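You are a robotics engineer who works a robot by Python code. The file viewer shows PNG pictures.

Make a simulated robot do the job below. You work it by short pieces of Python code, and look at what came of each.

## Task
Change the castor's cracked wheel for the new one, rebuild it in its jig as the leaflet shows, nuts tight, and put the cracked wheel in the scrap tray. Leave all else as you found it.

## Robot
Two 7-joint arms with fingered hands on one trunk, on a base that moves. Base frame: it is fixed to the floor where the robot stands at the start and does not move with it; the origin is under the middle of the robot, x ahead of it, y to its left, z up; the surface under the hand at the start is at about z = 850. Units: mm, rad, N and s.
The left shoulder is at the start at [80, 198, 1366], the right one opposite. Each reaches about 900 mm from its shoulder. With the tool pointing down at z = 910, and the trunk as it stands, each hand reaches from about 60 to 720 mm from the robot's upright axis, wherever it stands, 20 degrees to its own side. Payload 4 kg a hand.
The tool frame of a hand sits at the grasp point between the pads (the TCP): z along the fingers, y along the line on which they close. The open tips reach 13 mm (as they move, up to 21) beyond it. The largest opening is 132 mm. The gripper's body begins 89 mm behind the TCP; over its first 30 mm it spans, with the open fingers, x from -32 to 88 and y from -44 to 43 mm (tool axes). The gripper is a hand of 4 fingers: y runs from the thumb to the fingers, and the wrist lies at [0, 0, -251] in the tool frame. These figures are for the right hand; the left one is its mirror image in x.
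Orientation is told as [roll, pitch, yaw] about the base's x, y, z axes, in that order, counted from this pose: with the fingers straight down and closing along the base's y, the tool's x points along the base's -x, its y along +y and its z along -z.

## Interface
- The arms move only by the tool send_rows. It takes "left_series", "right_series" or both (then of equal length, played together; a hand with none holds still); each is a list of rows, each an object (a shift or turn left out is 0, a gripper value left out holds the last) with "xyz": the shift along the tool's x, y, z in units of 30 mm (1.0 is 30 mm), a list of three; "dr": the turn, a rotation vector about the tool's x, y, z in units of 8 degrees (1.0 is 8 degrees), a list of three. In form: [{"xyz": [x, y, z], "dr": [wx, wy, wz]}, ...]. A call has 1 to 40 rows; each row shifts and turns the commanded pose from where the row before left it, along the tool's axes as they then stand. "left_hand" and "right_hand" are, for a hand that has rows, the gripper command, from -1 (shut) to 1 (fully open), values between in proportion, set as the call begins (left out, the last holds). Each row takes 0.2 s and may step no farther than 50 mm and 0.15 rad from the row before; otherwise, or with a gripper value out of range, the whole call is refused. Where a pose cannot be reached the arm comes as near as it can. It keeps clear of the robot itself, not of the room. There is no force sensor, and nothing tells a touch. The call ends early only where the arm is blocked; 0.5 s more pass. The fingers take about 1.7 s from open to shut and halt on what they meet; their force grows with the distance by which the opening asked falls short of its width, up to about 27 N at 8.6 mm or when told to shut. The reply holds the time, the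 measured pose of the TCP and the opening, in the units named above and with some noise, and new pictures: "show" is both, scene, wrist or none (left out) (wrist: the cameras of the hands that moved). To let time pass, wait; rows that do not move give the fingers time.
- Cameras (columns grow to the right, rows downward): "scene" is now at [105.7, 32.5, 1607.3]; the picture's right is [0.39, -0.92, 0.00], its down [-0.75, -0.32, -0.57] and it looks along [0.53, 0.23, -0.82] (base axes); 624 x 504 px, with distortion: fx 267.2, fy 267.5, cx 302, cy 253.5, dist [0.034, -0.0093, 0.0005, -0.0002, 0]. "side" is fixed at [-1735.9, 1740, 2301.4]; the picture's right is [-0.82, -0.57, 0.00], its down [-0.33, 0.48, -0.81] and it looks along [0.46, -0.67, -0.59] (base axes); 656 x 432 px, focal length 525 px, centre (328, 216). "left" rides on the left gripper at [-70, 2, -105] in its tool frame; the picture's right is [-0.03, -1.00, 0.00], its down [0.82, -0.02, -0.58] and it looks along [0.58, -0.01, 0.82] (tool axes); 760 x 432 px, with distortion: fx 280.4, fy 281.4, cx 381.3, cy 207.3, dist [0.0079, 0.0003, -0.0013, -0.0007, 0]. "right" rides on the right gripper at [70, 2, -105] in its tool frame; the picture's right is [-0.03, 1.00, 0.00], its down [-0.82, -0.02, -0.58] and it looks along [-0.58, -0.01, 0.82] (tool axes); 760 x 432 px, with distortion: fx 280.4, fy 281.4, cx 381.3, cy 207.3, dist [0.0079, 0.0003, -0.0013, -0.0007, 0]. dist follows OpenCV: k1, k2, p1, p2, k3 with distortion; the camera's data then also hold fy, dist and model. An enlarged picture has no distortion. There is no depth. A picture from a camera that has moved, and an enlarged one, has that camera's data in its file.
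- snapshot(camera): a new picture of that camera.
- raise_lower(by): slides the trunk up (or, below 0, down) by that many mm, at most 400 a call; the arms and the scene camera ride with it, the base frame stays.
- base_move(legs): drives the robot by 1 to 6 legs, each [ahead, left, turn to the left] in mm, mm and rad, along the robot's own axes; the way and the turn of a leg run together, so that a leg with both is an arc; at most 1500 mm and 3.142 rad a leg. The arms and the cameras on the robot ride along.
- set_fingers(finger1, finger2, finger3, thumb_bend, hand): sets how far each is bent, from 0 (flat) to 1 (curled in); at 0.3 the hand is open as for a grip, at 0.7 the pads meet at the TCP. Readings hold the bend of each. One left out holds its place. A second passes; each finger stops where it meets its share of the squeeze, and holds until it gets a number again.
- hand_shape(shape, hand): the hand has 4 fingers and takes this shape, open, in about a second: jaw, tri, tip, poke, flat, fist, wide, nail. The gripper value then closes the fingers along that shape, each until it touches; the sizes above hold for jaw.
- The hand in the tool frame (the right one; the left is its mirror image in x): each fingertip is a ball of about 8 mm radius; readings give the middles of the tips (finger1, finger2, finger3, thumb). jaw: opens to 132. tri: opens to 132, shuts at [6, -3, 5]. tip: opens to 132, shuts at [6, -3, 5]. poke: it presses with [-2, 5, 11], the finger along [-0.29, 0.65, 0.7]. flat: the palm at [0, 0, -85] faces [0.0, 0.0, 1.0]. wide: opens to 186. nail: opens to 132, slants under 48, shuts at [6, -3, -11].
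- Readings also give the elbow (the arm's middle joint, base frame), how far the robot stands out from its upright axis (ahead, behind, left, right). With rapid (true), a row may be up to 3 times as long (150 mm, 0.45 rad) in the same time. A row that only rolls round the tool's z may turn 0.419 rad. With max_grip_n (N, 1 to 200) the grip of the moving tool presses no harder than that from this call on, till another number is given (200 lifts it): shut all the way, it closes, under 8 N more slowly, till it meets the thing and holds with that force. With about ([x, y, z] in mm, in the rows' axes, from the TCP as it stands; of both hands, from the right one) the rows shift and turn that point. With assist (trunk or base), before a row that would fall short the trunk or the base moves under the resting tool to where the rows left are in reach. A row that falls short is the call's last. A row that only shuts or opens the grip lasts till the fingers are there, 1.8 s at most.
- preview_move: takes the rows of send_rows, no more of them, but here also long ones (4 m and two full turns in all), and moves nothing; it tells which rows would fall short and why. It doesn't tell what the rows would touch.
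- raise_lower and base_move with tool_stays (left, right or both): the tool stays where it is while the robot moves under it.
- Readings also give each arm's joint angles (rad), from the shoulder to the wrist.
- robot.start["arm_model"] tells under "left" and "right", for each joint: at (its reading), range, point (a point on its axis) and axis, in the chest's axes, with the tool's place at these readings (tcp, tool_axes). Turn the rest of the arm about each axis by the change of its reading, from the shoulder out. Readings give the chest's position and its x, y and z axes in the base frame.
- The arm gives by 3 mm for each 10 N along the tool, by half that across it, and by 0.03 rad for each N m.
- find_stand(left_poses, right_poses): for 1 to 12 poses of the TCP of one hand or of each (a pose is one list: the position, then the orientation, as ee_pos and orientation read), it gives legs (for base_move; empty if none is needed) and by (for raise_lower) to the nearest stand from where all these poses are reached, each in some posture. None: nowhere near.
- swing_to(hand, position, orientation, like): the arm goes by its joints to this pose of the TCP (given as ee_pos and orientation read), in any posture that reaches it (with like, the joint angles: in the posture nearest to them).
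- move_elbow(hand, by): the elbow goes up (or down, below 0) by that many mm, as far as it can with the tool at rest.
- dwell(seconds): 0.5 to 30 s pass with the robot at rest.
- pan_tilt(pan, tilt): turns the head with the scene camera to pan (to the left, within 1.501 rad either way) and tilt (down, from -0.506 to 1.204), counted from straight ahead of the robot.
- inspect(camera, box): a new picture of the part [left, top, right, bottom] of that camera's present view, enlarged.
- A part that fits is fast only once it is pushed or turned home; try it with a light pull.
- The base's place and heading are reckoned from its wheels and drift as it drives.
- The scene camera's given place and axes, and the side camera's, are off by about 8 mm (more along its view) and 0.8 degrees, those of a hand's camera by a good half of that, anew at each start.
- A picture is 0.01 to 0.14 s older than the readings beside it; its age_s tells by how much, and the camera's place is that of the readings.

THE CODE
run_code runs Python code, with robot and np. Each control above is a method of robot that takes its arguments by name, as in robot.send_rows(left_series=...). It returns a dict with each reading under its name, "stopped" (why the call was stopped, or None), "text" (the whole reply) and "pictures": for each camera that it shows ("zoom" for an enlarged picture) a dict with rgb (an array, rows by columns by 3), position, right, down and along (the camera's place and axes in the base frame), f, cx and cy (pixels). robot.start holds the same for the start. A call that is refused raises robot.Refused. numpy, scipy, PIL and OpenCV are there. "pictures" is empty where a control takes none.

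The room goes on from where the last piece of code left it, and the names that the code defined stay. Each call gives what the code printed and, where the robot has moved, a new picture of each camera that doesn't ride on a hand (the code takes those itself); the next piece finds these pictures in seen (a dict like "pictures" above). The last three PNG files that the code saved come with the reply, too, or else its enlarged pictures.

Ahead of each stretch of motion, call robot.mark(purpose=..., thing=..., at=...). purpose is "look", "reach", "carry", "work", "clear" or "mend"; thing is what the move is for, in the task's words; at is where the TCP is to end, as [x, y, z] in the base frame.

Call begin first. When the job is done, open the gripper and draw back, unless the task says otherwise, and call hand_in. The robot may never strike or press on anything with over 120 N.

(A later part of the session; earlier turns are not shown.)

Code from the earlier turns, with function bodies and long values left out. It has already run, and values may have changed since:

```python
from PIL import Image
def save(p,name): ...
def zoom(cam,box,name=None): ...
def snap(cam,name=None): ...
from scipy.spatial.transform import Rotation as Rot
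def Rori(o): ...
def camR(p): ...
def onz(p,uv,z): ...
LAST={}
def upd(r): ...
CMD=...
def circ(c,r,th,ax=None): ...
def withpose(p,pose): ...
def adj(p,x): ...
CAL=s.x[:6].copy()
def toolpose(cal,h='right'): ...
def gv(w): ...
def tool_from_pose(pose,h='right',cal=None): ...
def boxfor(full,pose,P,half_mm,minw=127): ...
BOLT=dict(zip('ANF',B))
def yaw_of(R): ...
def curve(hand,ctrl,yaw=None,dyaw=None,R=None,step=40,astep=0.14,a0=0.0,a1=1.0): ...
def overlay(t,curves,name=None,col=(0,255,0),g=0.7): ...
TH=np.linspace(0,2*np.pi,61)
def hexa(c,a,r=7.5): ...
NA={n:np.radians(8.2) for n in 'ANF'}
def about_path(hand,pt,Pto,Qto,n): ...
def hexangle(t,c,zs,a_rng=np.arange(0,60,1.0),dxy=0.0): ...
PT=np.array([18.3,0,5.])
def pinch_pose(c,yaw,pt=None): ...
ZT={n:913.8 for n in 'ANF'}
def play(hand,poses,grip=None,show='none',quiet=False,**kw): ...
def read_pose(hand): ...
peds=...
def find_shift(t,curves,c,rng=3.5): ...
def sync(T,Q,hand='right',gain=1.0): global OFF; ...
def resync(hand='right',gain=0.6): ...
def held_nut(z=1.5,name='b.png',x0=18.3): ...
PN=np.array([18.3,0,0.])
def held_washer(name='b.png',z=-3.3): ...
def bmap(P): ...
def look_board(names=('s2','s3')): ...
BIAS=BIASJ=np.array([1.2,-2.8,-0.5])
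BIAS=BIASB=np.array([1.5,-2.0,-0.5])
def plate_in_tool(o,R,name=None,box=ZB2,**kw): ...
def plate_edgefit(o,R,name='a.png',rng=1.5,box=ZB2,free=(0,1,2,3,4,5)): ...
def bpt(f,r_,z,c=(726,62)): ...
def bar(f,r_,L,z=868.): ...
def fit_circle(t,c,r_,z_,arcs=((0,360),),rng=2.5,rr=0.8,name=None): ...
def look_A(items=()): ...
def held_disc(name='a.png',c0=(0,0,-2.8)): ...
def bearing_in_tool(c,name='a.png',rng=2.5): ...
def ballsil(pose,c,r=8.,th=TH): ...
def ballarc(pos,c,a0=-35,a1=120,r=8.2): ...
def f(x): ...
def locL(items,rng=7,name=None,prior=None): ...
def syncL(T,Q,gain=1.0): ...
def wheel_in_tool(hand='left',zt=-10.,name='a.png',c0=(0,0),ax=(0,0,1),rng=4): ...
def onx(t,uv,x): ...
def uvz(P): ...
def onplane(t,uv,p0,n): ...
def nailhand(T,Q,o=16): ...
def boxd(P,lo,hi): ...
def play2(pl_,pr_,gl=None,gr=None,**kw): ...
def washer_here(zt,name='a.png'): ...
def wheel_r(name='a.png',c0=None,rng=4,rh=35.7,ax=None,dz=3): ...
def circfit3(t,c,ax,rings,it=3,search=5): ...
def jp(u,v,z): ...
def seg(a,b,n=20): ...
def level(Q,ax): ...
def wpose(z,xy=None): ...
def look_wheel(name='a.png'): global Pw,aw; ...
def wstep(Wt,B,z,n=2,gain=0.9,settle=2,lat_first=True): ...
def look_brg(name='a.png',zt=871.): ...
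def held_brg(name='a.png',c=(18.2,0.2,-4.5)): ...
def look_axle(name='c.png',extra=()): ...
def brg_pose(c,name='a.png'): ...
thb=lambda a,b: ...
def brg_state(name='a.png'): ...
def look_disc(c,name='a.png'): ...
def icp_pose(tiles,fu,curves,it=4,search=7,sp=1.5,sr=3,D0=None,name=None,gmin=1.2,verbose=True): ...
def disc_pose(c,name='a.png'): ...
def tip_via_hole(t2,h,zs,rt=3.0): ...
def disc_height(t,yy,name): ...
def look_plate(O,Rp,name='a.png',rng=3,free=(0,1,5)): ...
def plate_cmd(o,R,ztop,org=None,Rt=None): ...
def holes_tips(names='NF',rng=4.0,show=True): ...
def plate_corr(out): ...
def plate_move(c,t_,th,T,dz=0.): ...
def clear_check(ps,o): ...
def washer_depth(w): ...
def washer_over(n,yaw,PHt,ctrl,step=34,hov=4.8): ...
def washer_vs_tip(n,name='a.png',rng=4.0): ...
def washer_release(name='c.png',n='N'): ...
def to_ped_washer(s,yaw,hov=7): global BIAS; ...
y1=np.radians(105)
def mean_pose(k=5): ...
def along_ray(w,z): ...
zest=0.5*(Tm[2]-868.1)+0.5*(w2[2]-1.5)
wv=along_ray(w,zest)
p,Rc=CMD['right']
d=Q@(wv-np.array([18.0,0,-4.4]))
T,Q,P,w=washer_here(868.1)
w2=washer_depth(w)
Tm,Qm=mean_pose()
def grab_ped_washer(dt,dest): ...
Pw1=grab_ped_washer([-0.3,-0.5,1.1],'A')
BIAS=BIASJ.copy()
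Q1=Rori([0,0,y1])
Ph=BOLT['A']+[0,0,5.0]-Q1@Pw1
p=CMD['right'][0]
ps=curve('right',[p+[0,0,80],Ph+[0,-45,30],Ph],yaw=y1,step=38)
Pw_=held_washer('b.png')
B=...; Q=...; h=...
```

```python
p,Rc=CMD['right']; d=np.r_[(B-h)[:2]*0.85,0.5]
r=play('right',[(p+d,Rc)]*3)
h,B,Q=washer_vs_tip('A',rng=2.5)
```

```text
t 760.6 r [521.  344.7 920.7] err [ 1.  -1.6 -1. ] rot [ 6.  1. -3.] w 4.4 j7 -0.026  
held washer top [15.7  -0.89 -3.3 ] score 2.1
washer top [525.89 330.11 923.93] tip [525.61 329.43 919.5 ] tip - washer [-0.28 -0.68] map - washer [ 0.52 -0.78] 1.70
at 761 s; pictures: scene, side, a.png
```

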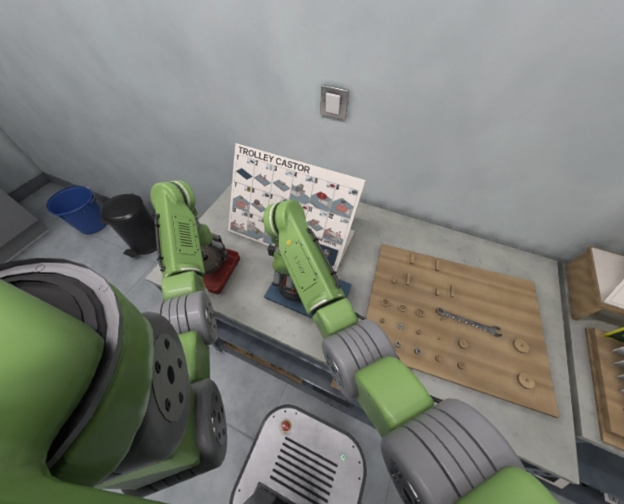

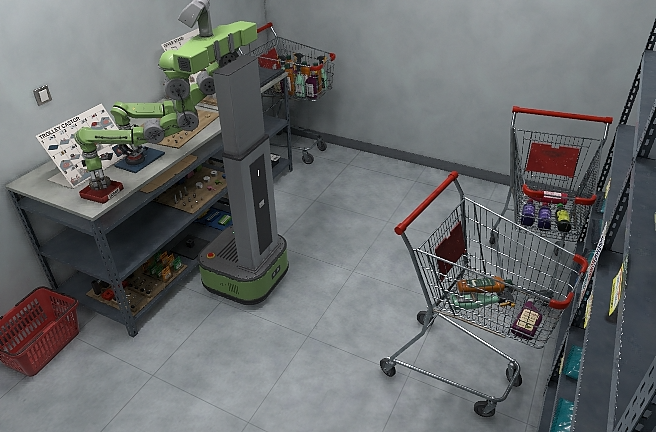

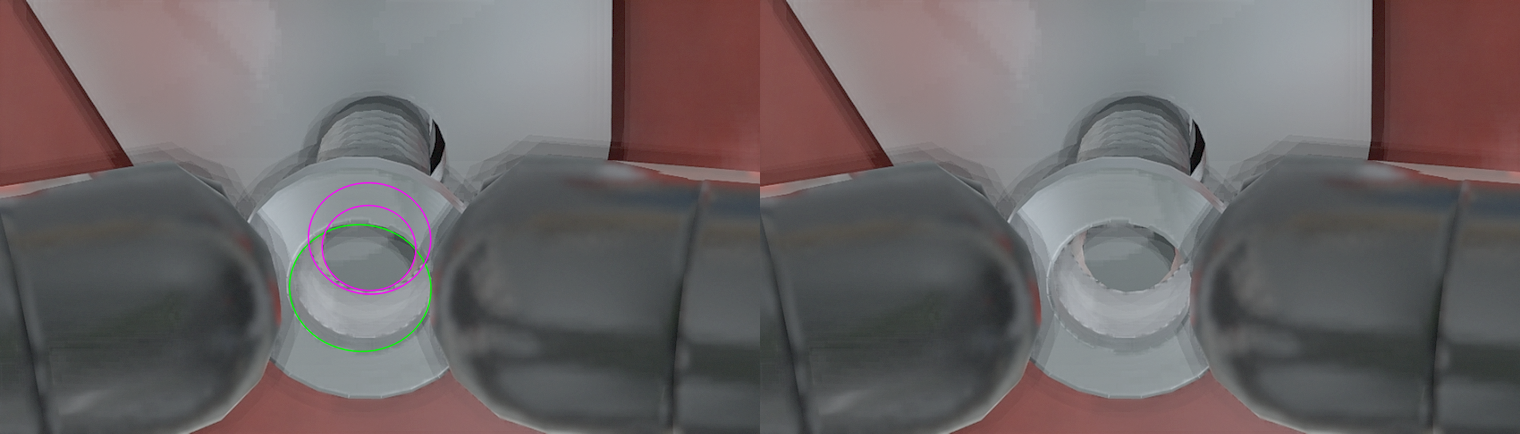

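```python
p,Rc=CMD['right']; d=np.r_[(B-h)[:2]*0.8,0]
r=play('right',[(p+d,Rc)]+[(p+d-[0,0,z],Rc) for z in (1.5,3.5,5.5,7.5,7.5)])
h,B,Q=washer_vs_tip('A',rng=2.5)
```

```text
t 761.9 r [519.5 346.9 914.8] err [-0.2  1.2  0.6] rot [ 4.  2. -3.] w 4.4 j7 -0.009  
held washer top [15.7  -0.97 -3.3 ] score 2.1
washer top [524.95 331.99 918.07] tip [525.41 331.23 919.5 ] tip - washer [ 0.46 -0.76] map - washer [ 1.46 -2.66] 1.90
at 762 s; pictures: scene, side, a.png
```

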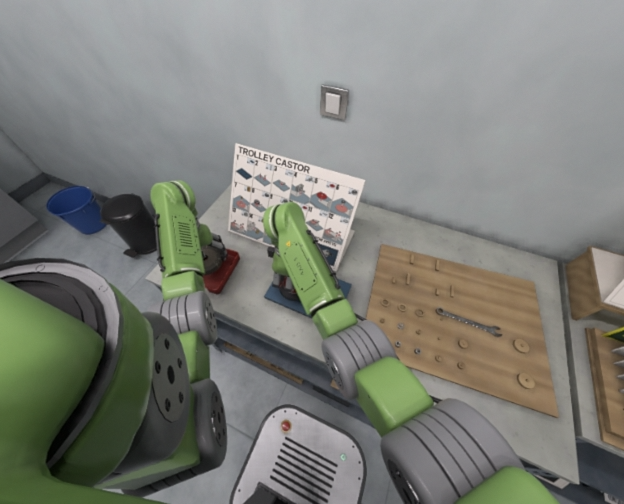

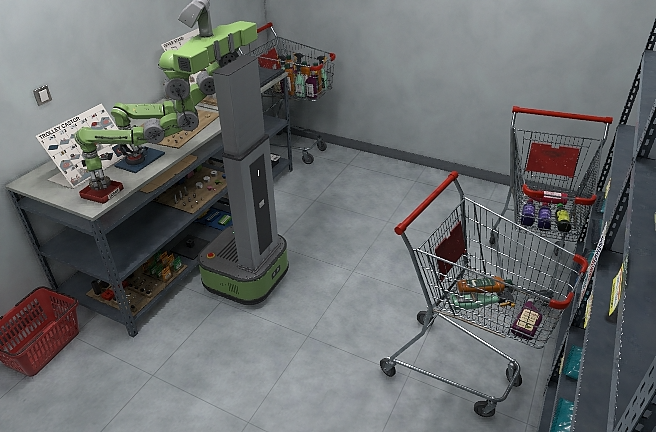

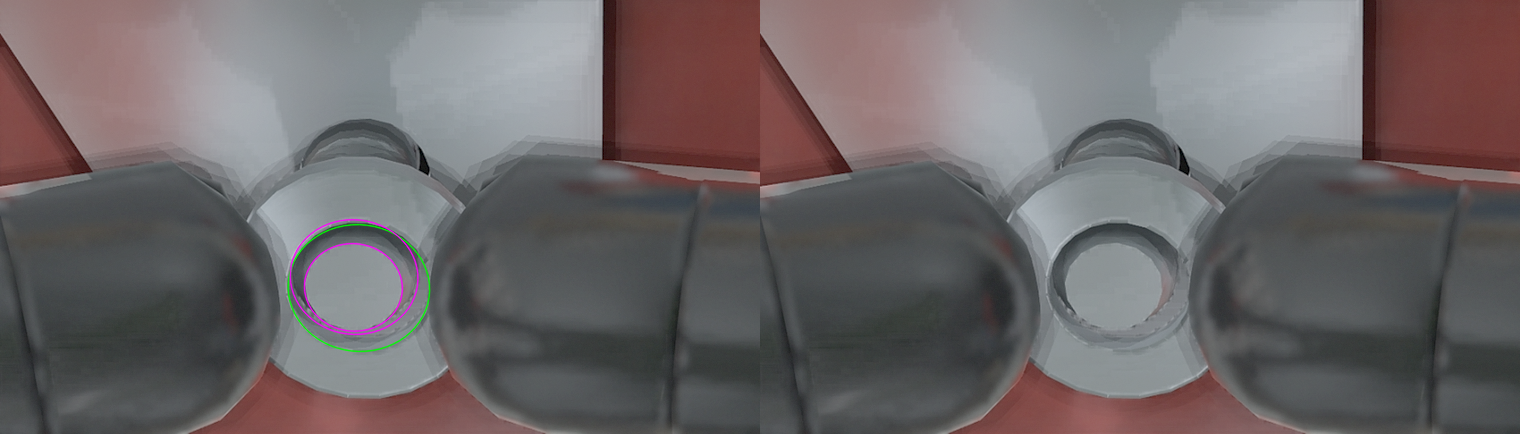

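```python
p,Rc=CMD['right']; d=np.array([0.4,-0.4,0])
r=play('right',[(p+d-[0,0,z],Rc) for z in (1.5,3.5,3.5)])
h,B,Q=washer_vs_tip('A',rng=3)
```

```text
t 762.6 r [520.2 345.1 912. ] err [ 0.1 -0.2  1.3] rot [ 4.  0. -3.] w 4.4 j7 0.0  
held washer top [15.68 -1.02 -3.3 ] score 1.9
washer top [524.86 330.41 914.6 ] tip [525.41 329.43 919.5 ] tip - washer [ 0.55 -0.98] map - washer [ 1.55 -1.08] 1.48
at 763 s; pictures: scene, side, a.png
```

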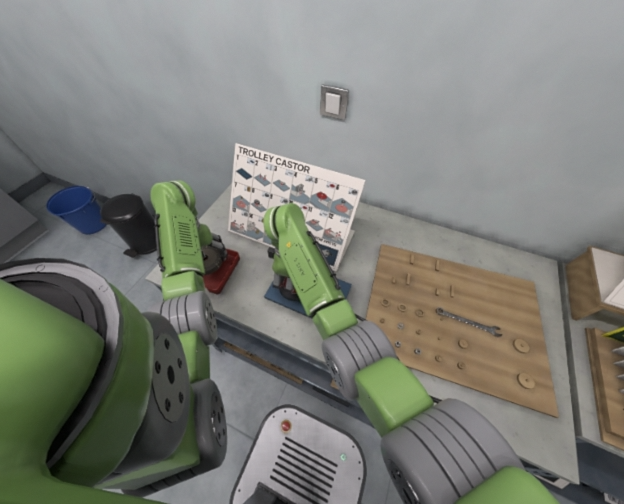

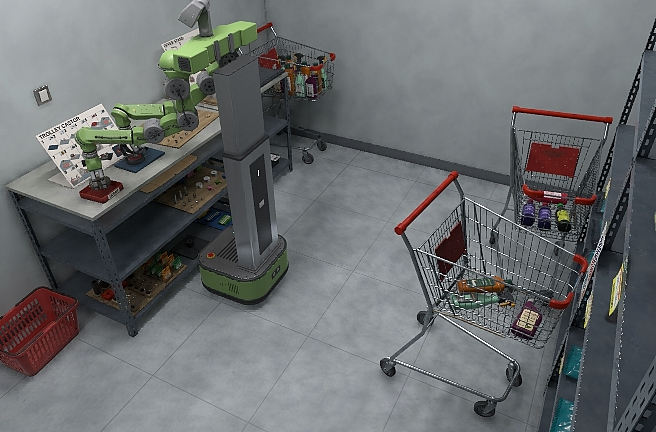

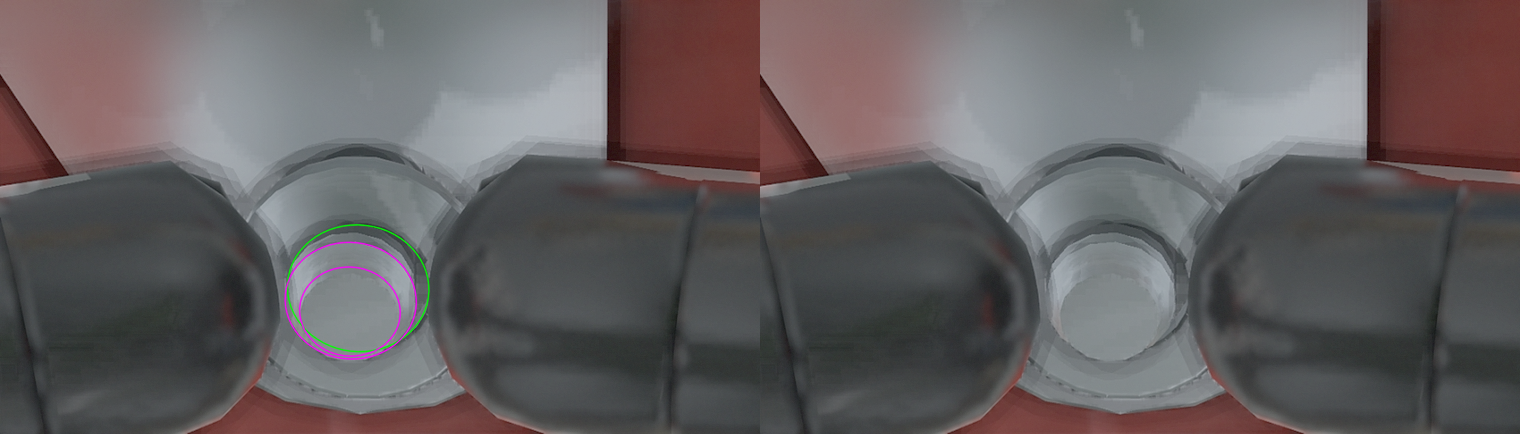

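```python
washer_release(n='A')
y2=np.radians(50); T,Q,P,w,w2=to_ped_washer('s2',y2); save(zoom('scene',[278,270,342,312]),'b.png')
```

```text
t 764.0 r [519.  346.4 924.5] err [-1.1  1.1 -0.7] rot [ 6.  1. -3.] w 16.7 j7 -0.04  
[ 18.  19.  20.  26.  48.  66.  69.  81.  99. 102.]
t 766.7 r [601.6  26.7 873.4] err [ 3.9 -1.   2.3] rot [-1. -0.  2.] w 16.5 j7 0.126  
washer at [586.13  13.31 868.1 ] in tool [20.23  3.92  5.  ] score 2.5 TCP [602.1   26.32 873.11]
washer by its size [19.85  3.84  6.  ]
at 767 s; pictures: scene, side, c.png, a.png, b.png
```

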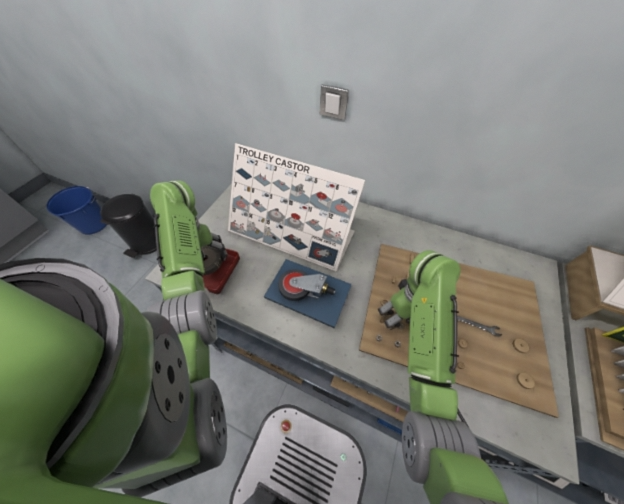

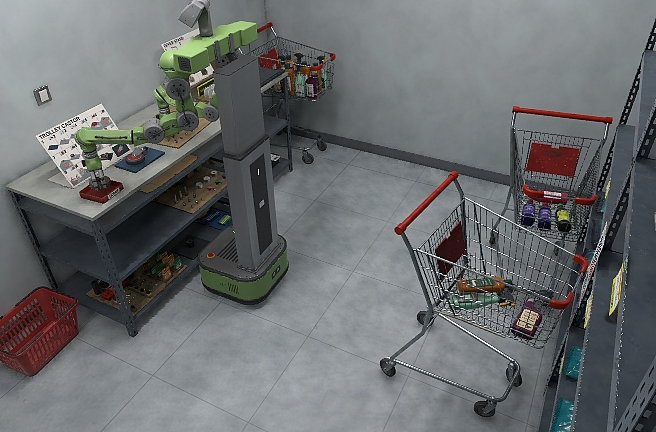

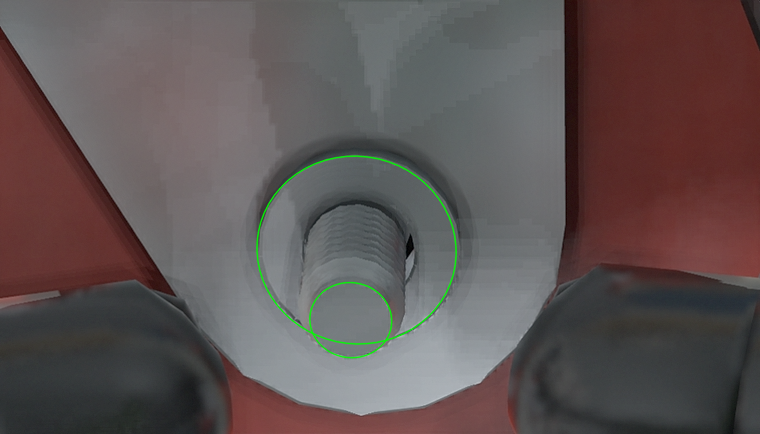

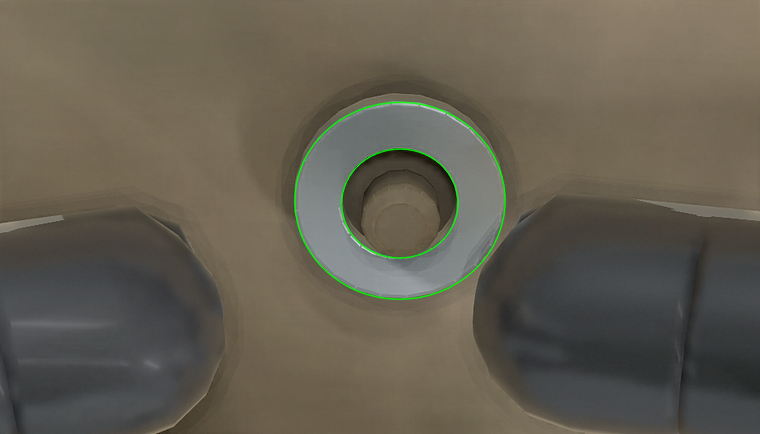

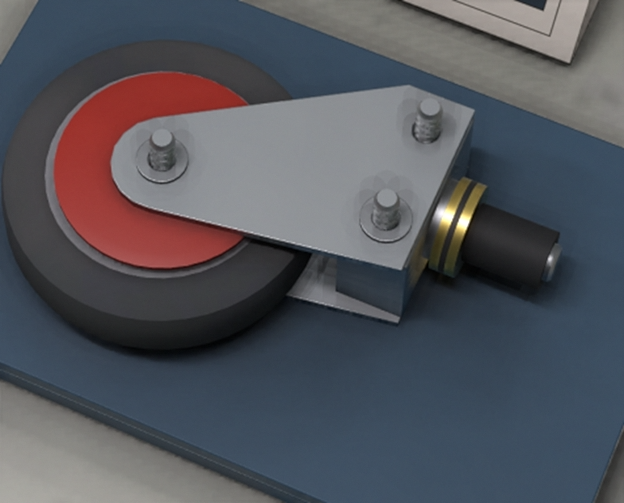

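```python
p,Rc=CMD['right']; e=w-np.array([18.3,0,-2.2]); d=Q@(e*[0.8,0.85,1])
r=play('right',[(p+[d[0],d[1],d[2]*0.35],Rc),(p+d,Rc),(p+d,Rc),(p+d,Rc),(p+d,Rc)])
T,Q,P,w=washer_here(868.1); w2=washer_depth(w)
```

```text
t 767.8 r [598.1  28.2 864.4] err [ 3.9 -0.4  0.5] rot [-1. -0.  2.] w 16.5 j7 0.155  
washer at [586.42  13.1  868.1 ] in tool [18.2   0.41 -2.33] score 2.8 TCP [598.43  26.78 865.76]
washer by its size [17.95  0.41 -1.83]
at 768 s; pictures: scene, side, a.png
```

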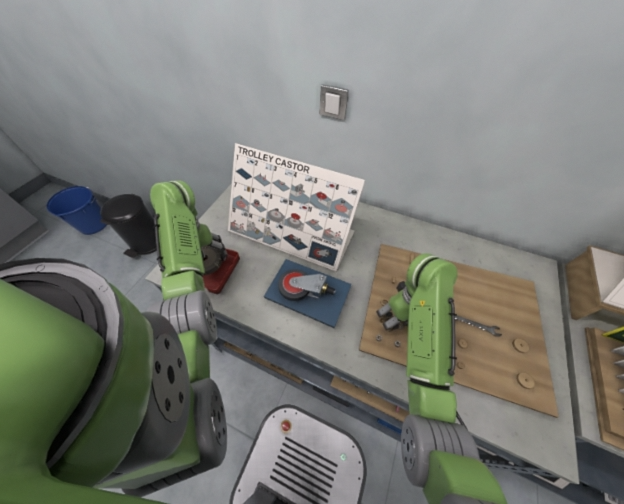

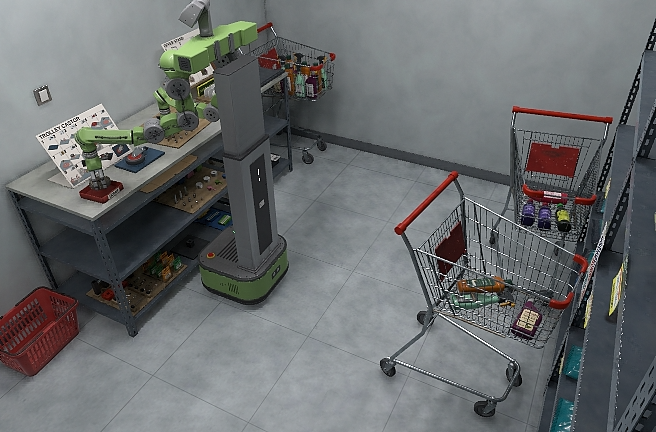

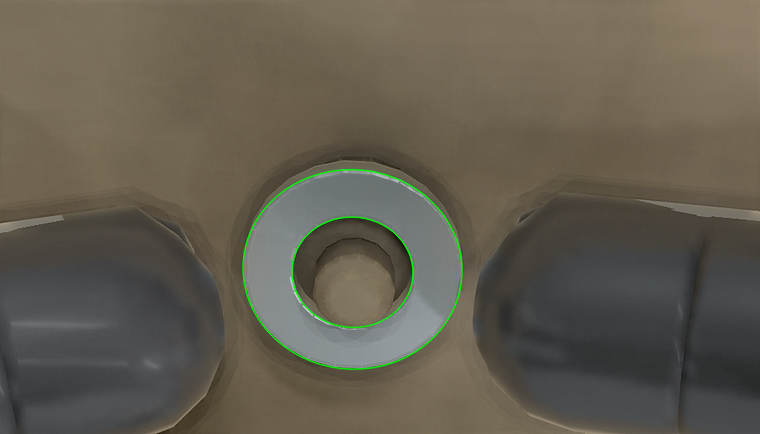

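```python
Pw2=grab_ped_washer([0,0.3,1.9],'F')
```

```text
t 769.6 r [597.1  27.1 865.1] err [ 3.2 -1.7  3.1] rot [-2. -2.  1.] w 4.7 j7 0.162  
[[18.2, 12.6, -10.8], [-18.5, 6.1, -10.6], [-18.3, -7.1, -10.9], [18.3, -14.5, -10.7]]
held washer top [17.96 -0.49 -4.  ] score 2.7
t 770.5 r [595.7  28.5 873.5] err [ 1.8 -0.3  2.5] rot [-3. -3.  1.] w 4.2 j7 0.127  
[[17.2, 12.2, -10.6], [-18.5, 6.1, -10.6], [-18.3, -7.1, -10.9], [17.6, -13.8, -9.4]]
held washer top [17.57 -0.58 -3.3 ] score 2.6
at 770 s; pictures: scene, side, b.png, a.png
```

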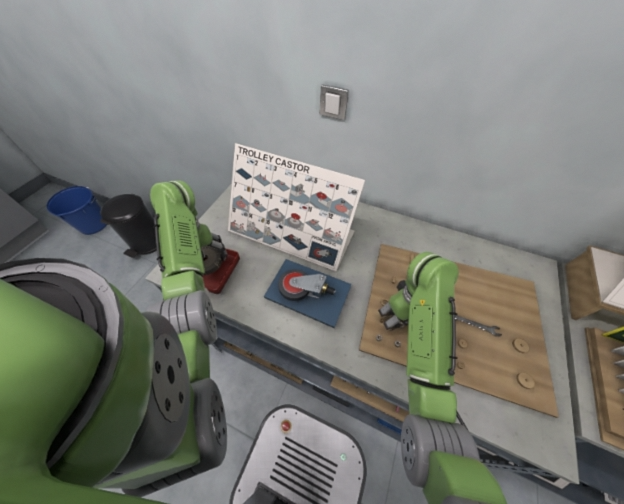

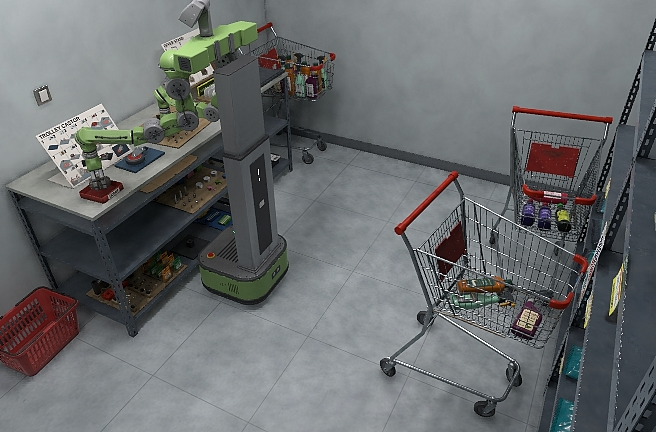

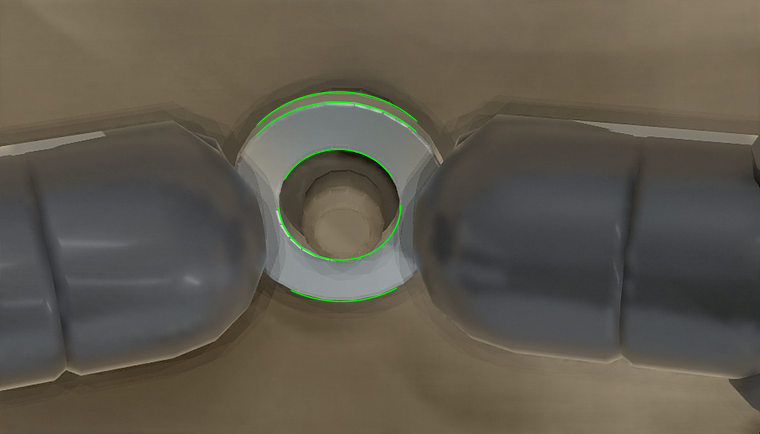

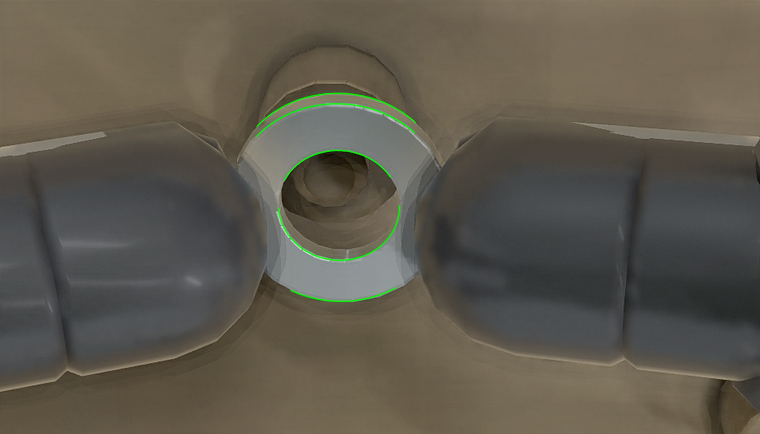

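```python
resync(gain=0.6); BIAS=BIASJ.copy()
Q2_=Rori([0,0,y2]); Ph=BOLT['F']+[0,0,5.3]-Q2_@Pw2; p=CMD['right'][0]
ps=curve('right',[p+[0,0,75],Ph+[0,-40,28],Ph],yaw=y2,step=38); print(clear_check(ps+[(Ph-[0,0,10],Q2_)],9))
r=play('right',ps+[ps[-1]]*4); h,B,Q=washer_vs_tip('F')
```

```text
[107.  98.  85.  78.  65.  38.  21.  13.   6.  -1.]
t 773.2 r [590.4 282.  921.6] err [1.2 1.1 0.1] rot [-2.  1.  1.] w 4.1 j7 0.73  
held washer top [17.56 -0.55 -3.3 ] score 2.6
washer top [578.92 267.84 924.59] tip [578.27 266.55 919.5 ] tip - washer [-0.65 -1.3 ] map - washer [-0.55 -0.8 ] 1.29
at 773 s; pictures: scene, side, a.png
```

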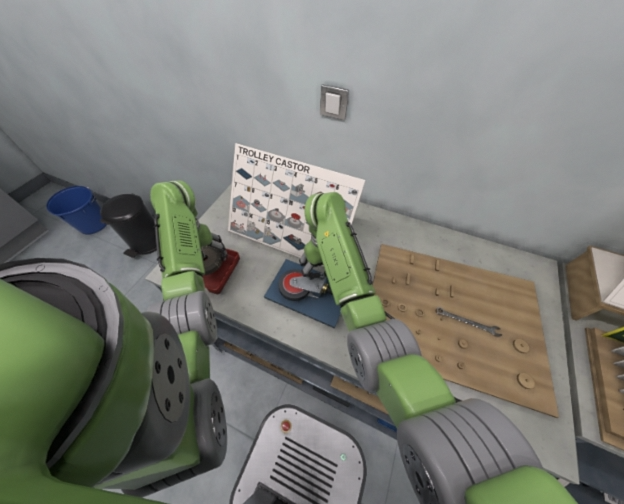

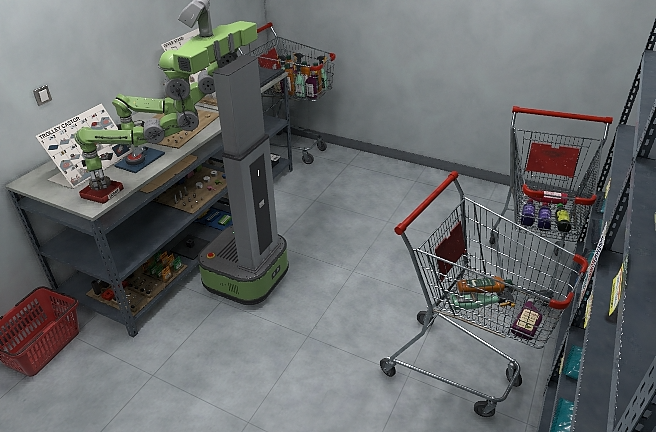

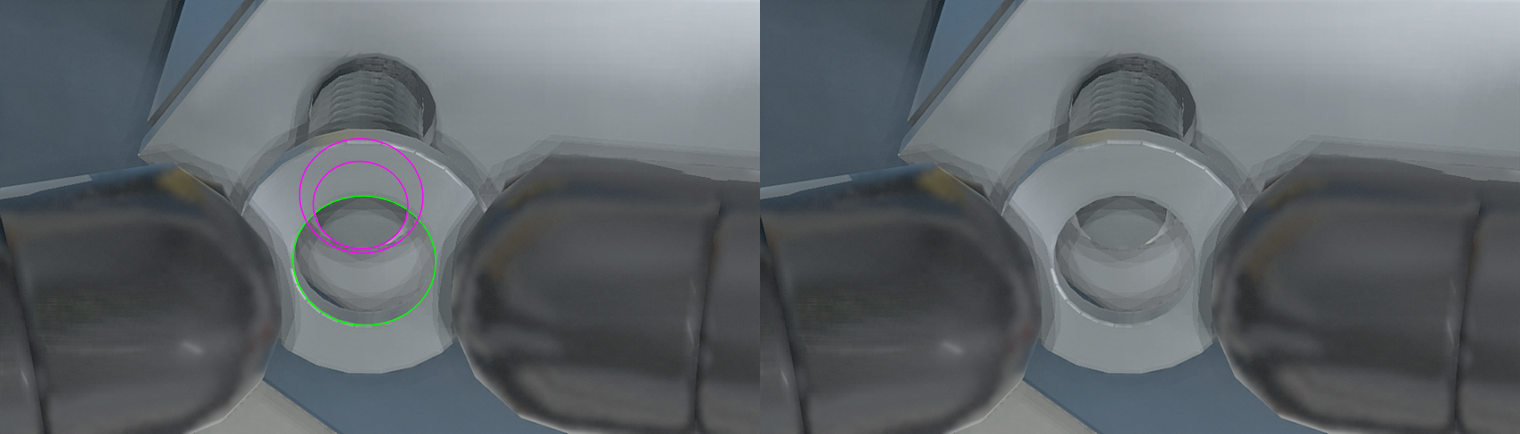

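```python
p,Rc=CMD['right']; d=np.r_[(B-h)[:2]*0.7,-2.8]
r=play('right',[(p+d*[1,1,0.4],Rc),(p+d,Rc),(p+d,Rc)])
h,B,Q=washer_vs_tip('F',rng=2.5)
```

```text
t 773.9 r [588.8 281.2 920.3] err [0.  1.3 1.6] rot [-2.  1.  1.] w 4.1 j7 0.731  
held washer top [17.57 -0.58 -3.3 ] score 2.7
washer top [578.53 266.09 922.97] tip [578.77 266.25 919.5 ] tip - washer [0.24 0.16] map - washer [-0.16  0.96] 1.41
at 774 s; pictures: scene, side, a.png
```

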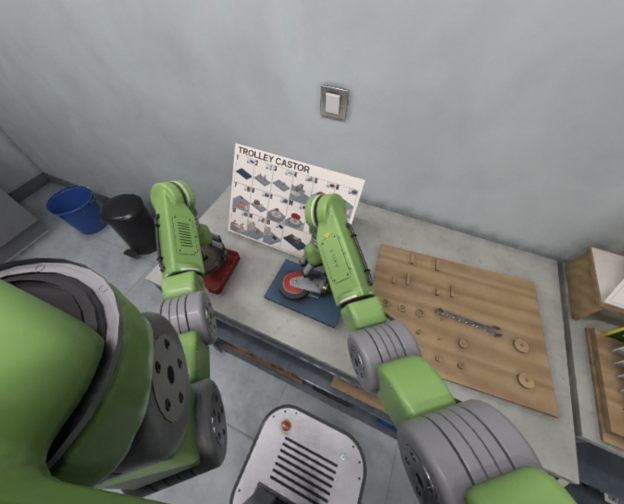

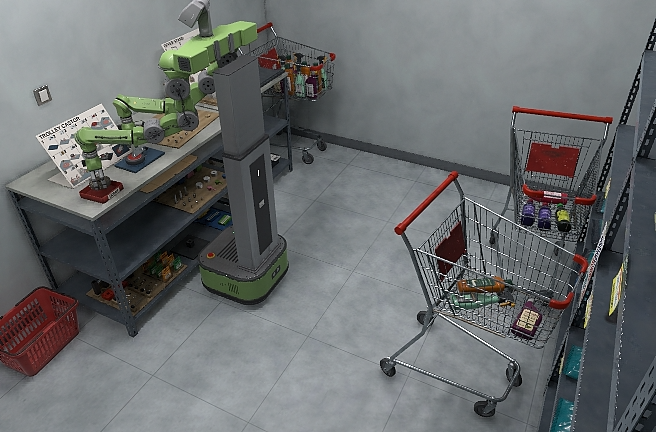

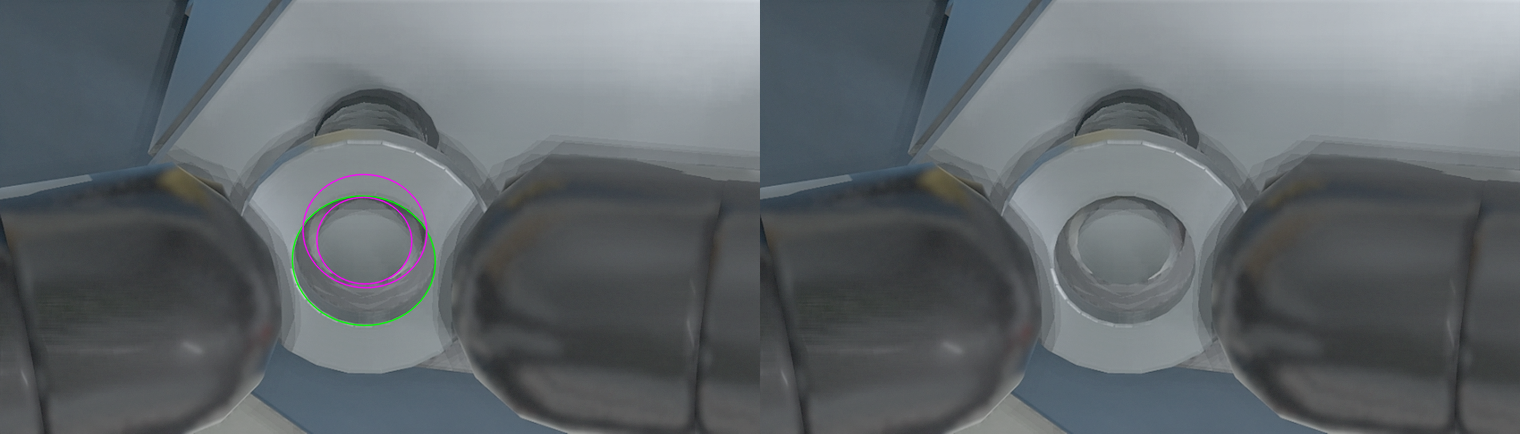

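```python
p,Rc=CMD['right']
r=play('right',[(p-[0,0,z],Rc) for z in (2,4.5,7,7)])
h,B,Q=washer_vs_tip('F',rng=2.5)
print(NA,ZT,PT,PN)
```

```text
t 775.0 r [588.5 281.9 911.9] err [-0.3  2.   0.2] rot [-2.  1.  1.] w 4.1 j7 0.754  
held washer top [15.74 -0.63 -3.3 ] score 1.8
washer top [580.15 266.94 914.78] tip [579.07 266.35 919.5 ] tip - washer [-1.08 -0.6 ] map - washer [-1.78  0.1 ] 1.66
{'A': np.float64(4.380776422505766), 'N': np.float64(3.8746309394274117), 'F': np.float64(0.7504915783575618)} {'A': np.float64(920.8333333333334), 'N': np.float64(921.0576388888887), 'F': np.float64(921.2999999999996)} [18.3  0.   5. ] [18.3  0.   0. ]
at 775 s; pictures: scene, side, a.png
```

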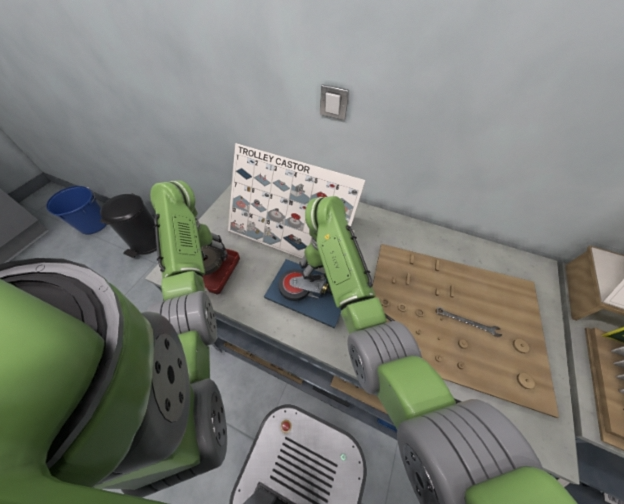

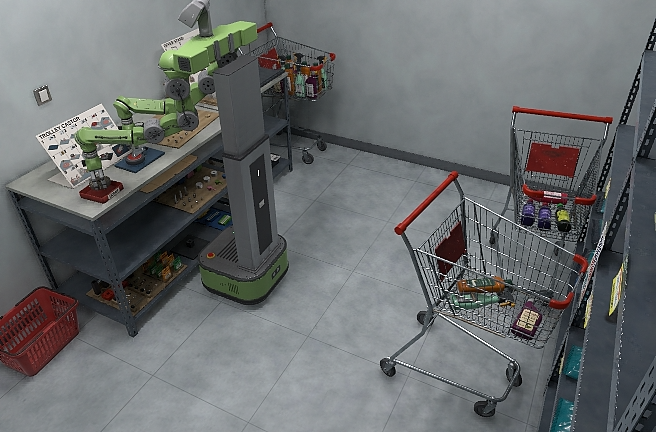

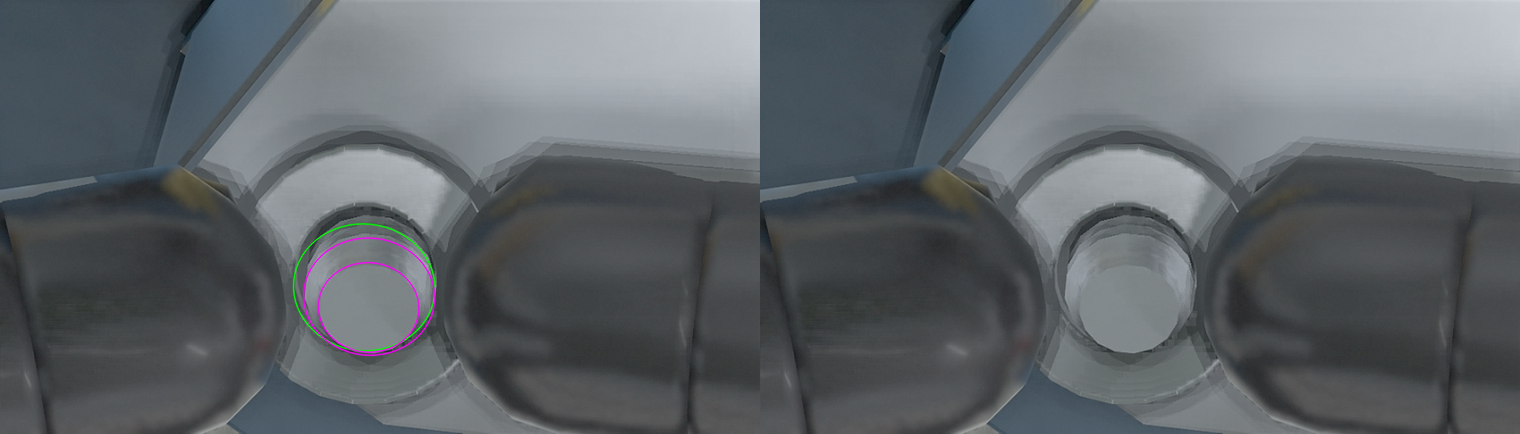

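```python
p,Rc=CMD['right']; d=Rc@np.array([-0.4,0.2,0])
r=play('right',[(p+d-[0,0,1],Rc),(p+d-[0,0,2],Rc)])
washer_release('a.png',n='F')
```

```text
t 775.8 r [589.6 281.5 909.9] err [0.7 1.1 0.2] rot [-2.  1.  1.] w 4.1 j7 0.763  
t 777.3 r [587.7 280.6 924.2] err [-1.2  0.2  0. ] rot [-1. -1.  1.] w 15.8 j7 0.717
at 777 s; pictures: scene, side, a.png
```

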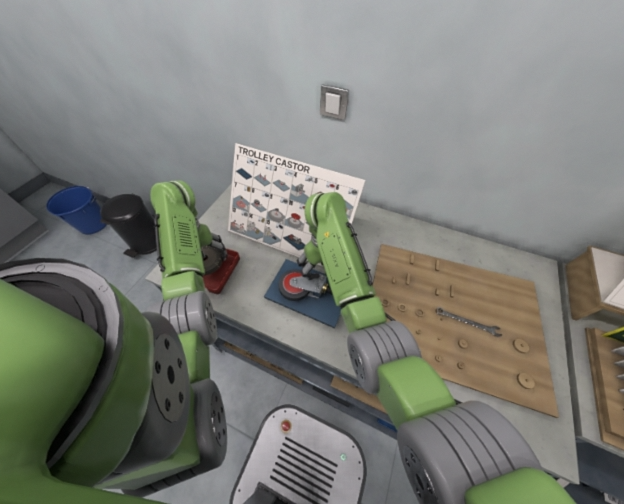

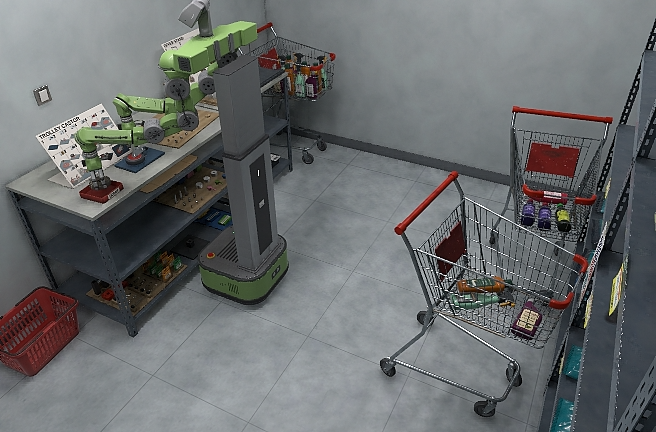

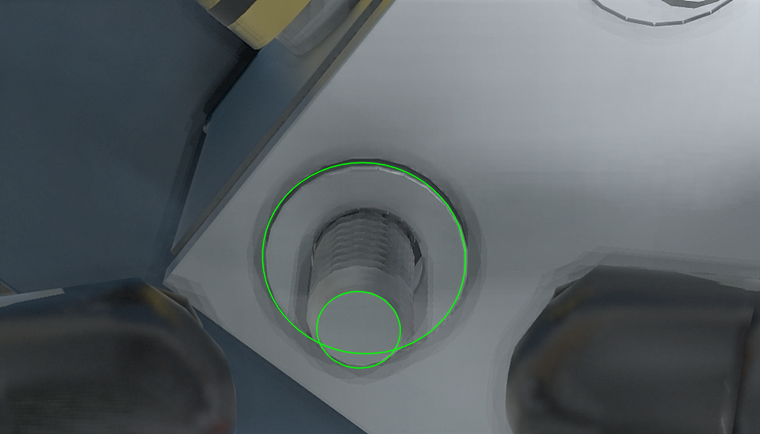

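```python
resync(gain=0.5); BIAS=BIASB.copy()
yN=np.radians(122); Pn,Qn=pinch_pose([*peds['t1'],869.8],yN); Ph=Pn+[0,0,36]
robot.mark(purpose='reach',thing='nut',at=list(Pn)); p=CMD['right'][0]
ps=curve('right',[p+[-10,-40,25],Ph+[10,40,40],Ph],yaw=yN,step=42,a0=0.1,a1=0.95); print(clear_check(ps,17))
r=play('right',ps)
r=upd(robot.hand_shape(shape='jaw',hand='right')); print(r['right_fingertips'],r['time_s'])
def nut_on_ped(s,name=None,rng=3.0,fu=None,pose=None):
    c=np.array([*peds[s],873.]); t=withpose(zoom('right',boxfor(fu,pose,c,13)),pose); best=(-1,)
    k=np.linspace(0.15,0.85,7)[:,None]
    for a in np.arange(0,60,2.):
        V=hexa(c,np.radians(a),7.35); cv=[V[i]*(1-k)+V[i+1]*k for i in range(6)]+[circ(c,4.0,TH[::2])]; uv,sc=find_shift(t,cv,c,rng)
        if sc>best[0]: best=(sc,a,onz(t,uv,873.))
    h=hexangle(t,best[2],[873.]); im=overlay(t,[hexa(best[2],np.radians(h[1]),7.35),circ(best[2],4,TH)],name)
    print(s,'nut',best[2],'angle',best[1],h[1],'%.1f'%best[0]); return best[2],np.radians(h[1]),im
fu=snap('right'); save(fu,'b.png'); pose=adj(fu,CAL+np.r_[camR(fu).T@BIAS,0,0,0]); T,Q=tool_from_pose(pose); print(T)
NUTP={}; ims=[]
for s in ('t1','t2'):
    c,a,im=nut_on_ped(s,fu=fu,pose=pose); NUTP[s]=(c,a); ims.append(im)
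Image.fromarray(np.hstack(ims)).save('a.png')
```

```text
[16. 20. 27. 40. 59. 76. 78. 80. 83. 85. 86.]
t 780.1 r [511.7  63.7 910.4] err [ 1.  -0.7 -0.4] rot [-2. -0.  6.] w 15.8 j7 -1.107  
[[18.5, 71.9, 6.4], [-18.4, 72.3, 6.5], [-17.6, -70.9, 6.3], [19.0, -72.1, 5.9]] 781.0
[511.31  64.22 910.5 ]
t1 nut [521.03  51.02 873.  ] angle 32.0 33.0 1.9
t2 nut [533.21   2.64 873.  ] angle 30.0 30.0 2.3
at 781 s; pictures: scene, side, b.png, a.png
```

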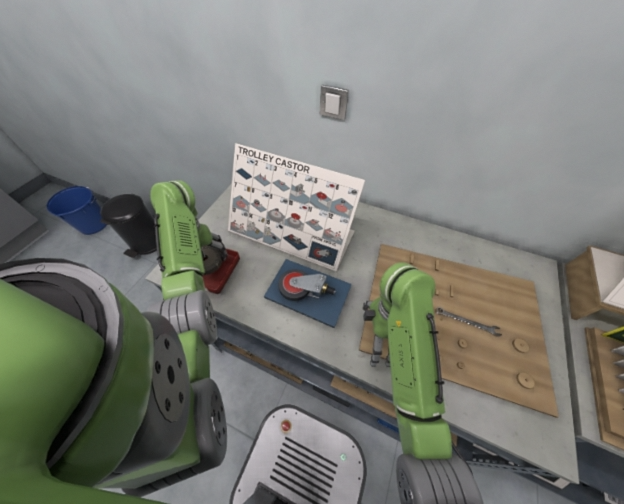

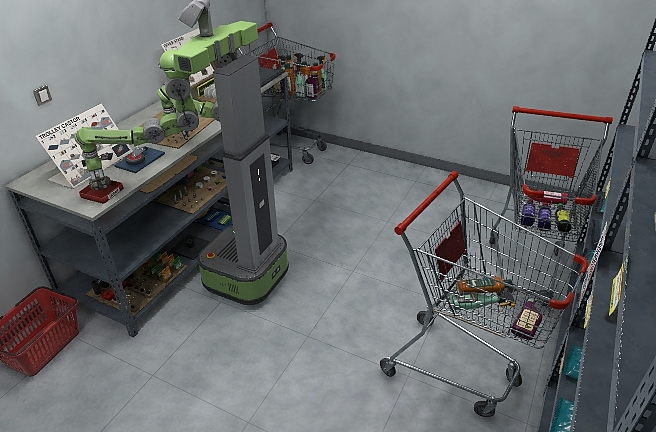

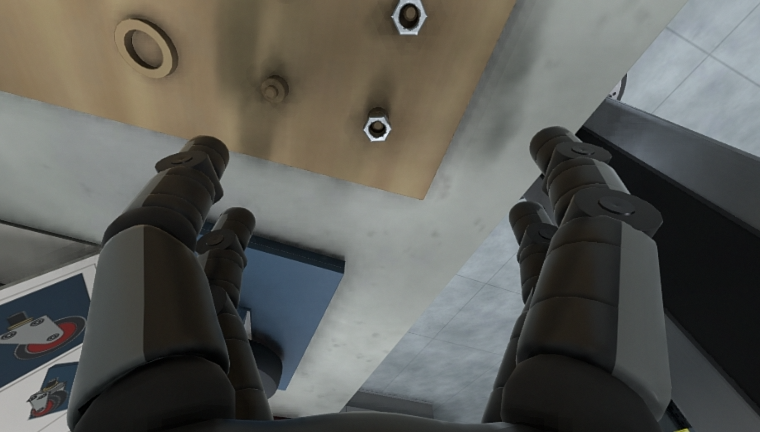

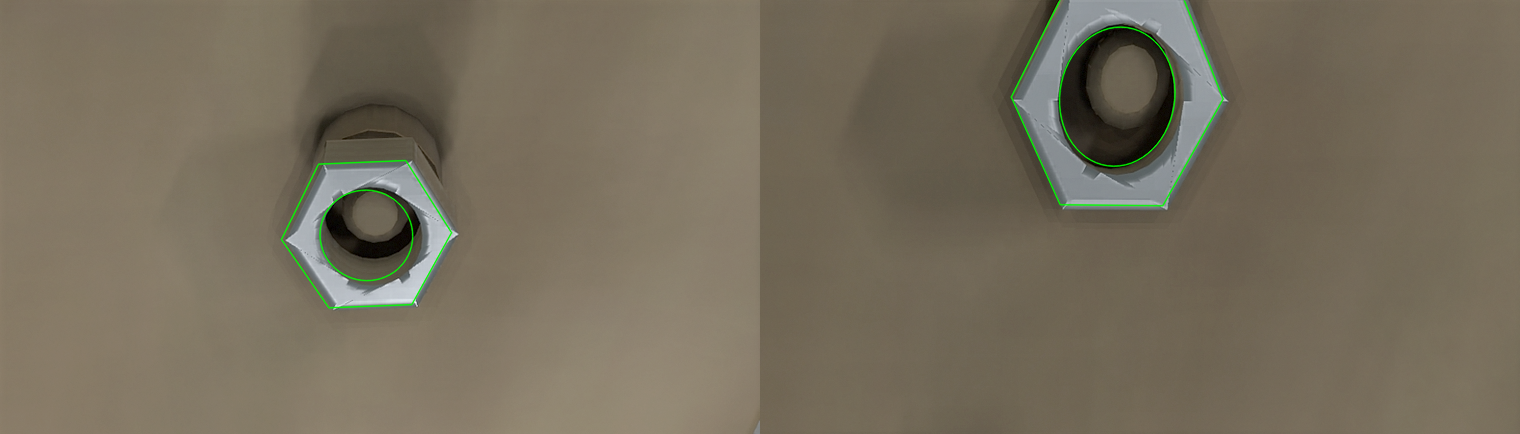

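```python
sync(T,Q,gain=0.7)
def near_yaw(a,pref): return pref+((a-pref+np.pi/6)%(np.pi/3)-np.pi/6)
c,a=NUTP['t1']; yN=near_yaw(a,np.radians(100)); Pn,Qn=pinch_pose([c[0],c[1],872.0],yN)
ps=about_path('right',PT,[c[0],c[1],872.0],Qn,8)
r=play('right',ps+[ps[-1]]*2,grip=gv(21),max_grip_n=9); print(r['right_fingertips'])
def nut_look(s,name='a.png'):
    fu=snap('right'); pose=adj(fu,CAL+np.r_[camR(fu).T@BIAS,0,0,0]); T,Q=tool_from_pose(pose)
    c,a,im=nut_on_ped(s,name,fu=fu,pose=pose); w=Q.T@(c-[0,0,3.25]-T); print('nut centre in tool',w,'flats off %.0f'%np.degrees((a-yaw_of(Q)+np.pi/6)%(np.pi/3)-np.pi/6)); return T,Q,c,a,w
T,Q,c,a,w=nut_look('t1')
```

```text
t 783.8 r [518.9  69.2 877.3] err [-1.2 -0.1  0.3] rot [-1.  2.  4.] w 21.3 j7 -0.489  
[[18.1, 17.7, 5.4], [-17.8, 17.1, 4.7], [-18.6, -17.0, 5.3], [18.6, -19.3, 5.2]]
t1 nut [519.65  48.66 873.  ] angle 34.0 34.0 2.2
nut centre in tool [19.99  0.66  8.49] flats off 1
at 784 s; pictures: scene, side, a.png
```

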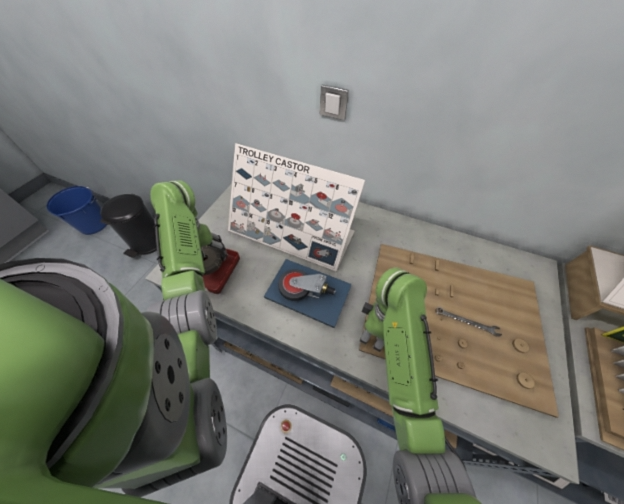

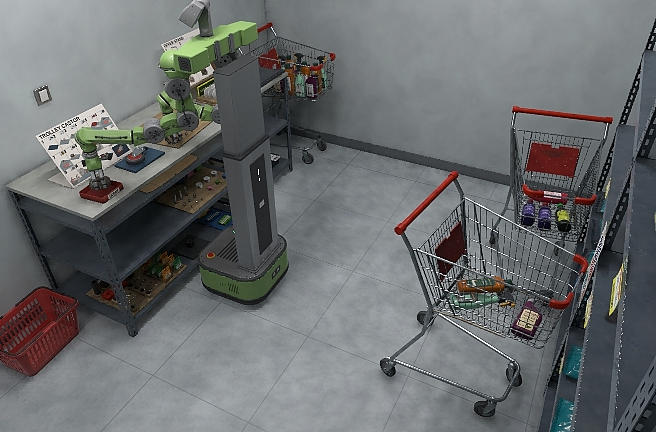

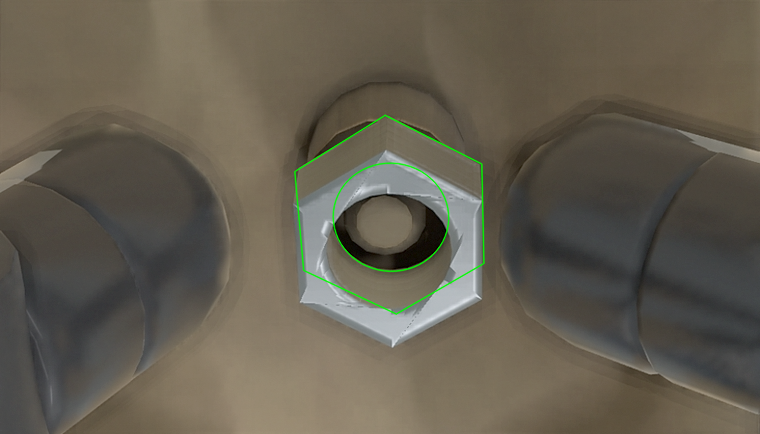

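```python
def nut_in_tool(ztop,name='a.png',x0=18.3):
    return held_nut(z=ztop,name=name,x0=x0)
zt=0.5*((T[2]-873)+(read_pose('right')[0][2]-0.5-873)); w=nut_in_tool(zt); print(w)
def grab_nut(w,dest,ydest):
    p,Rc=CMD['right']; d=Rc@((w-np.array([18.3,0,4.8]))*[0.85,0.85,1]); p=p+d
    r=play('right',[(p,Rc)]*3,quiet=True)
    r=play('right',[(p,Rc)]*3,grip=-1,max_grip_n=8); print(r['right_fingertips'])
    robot.mark(purpose='carry',thing='nut',at=list(pinch_pose([*BOLT[dest][:2],917],ydest)[0]))
    r=play('right',[(p+[0,0,4],Rc),(p+[0,0,11],Rc)]); print(r['right_fingertips'])
    return held_nut(1.5,'b.png')
wn=grab_nut(w,'F',np.radians(125))
```

```text
held nut top [17.8   0.2   4.51] angle 1 score 2.4
[17.8   0.2   7.76]
t 786.0 r [520.1  69.7 875.2] err [0.2 0.  1.2] rot [-1.  2.  4.] w 4.2 j7 -0.475  
[[17.5, 13.6, 4.9], [-18.2, 5.2, 4.8], [-17.7, -5.4, 4.5], [19.0, -10.7, 5.5]]
t 786.9 r [519.8  69.5 885.4] err [-0.1 -0.2  0.4] rot [-1.  3. -4.] w 3.8 j7 -0.511  
[[17.5, 13.6, 4.9], [-18.2, 5.2, 4.8], [-17.7, -5.4, 4.5], [19.0, -10.7, 5.5]]
held nut top [19.   1.2  1.5] angle 0 score 2.4
at 787 s; pictures: scene, side, a.png, b.png
```

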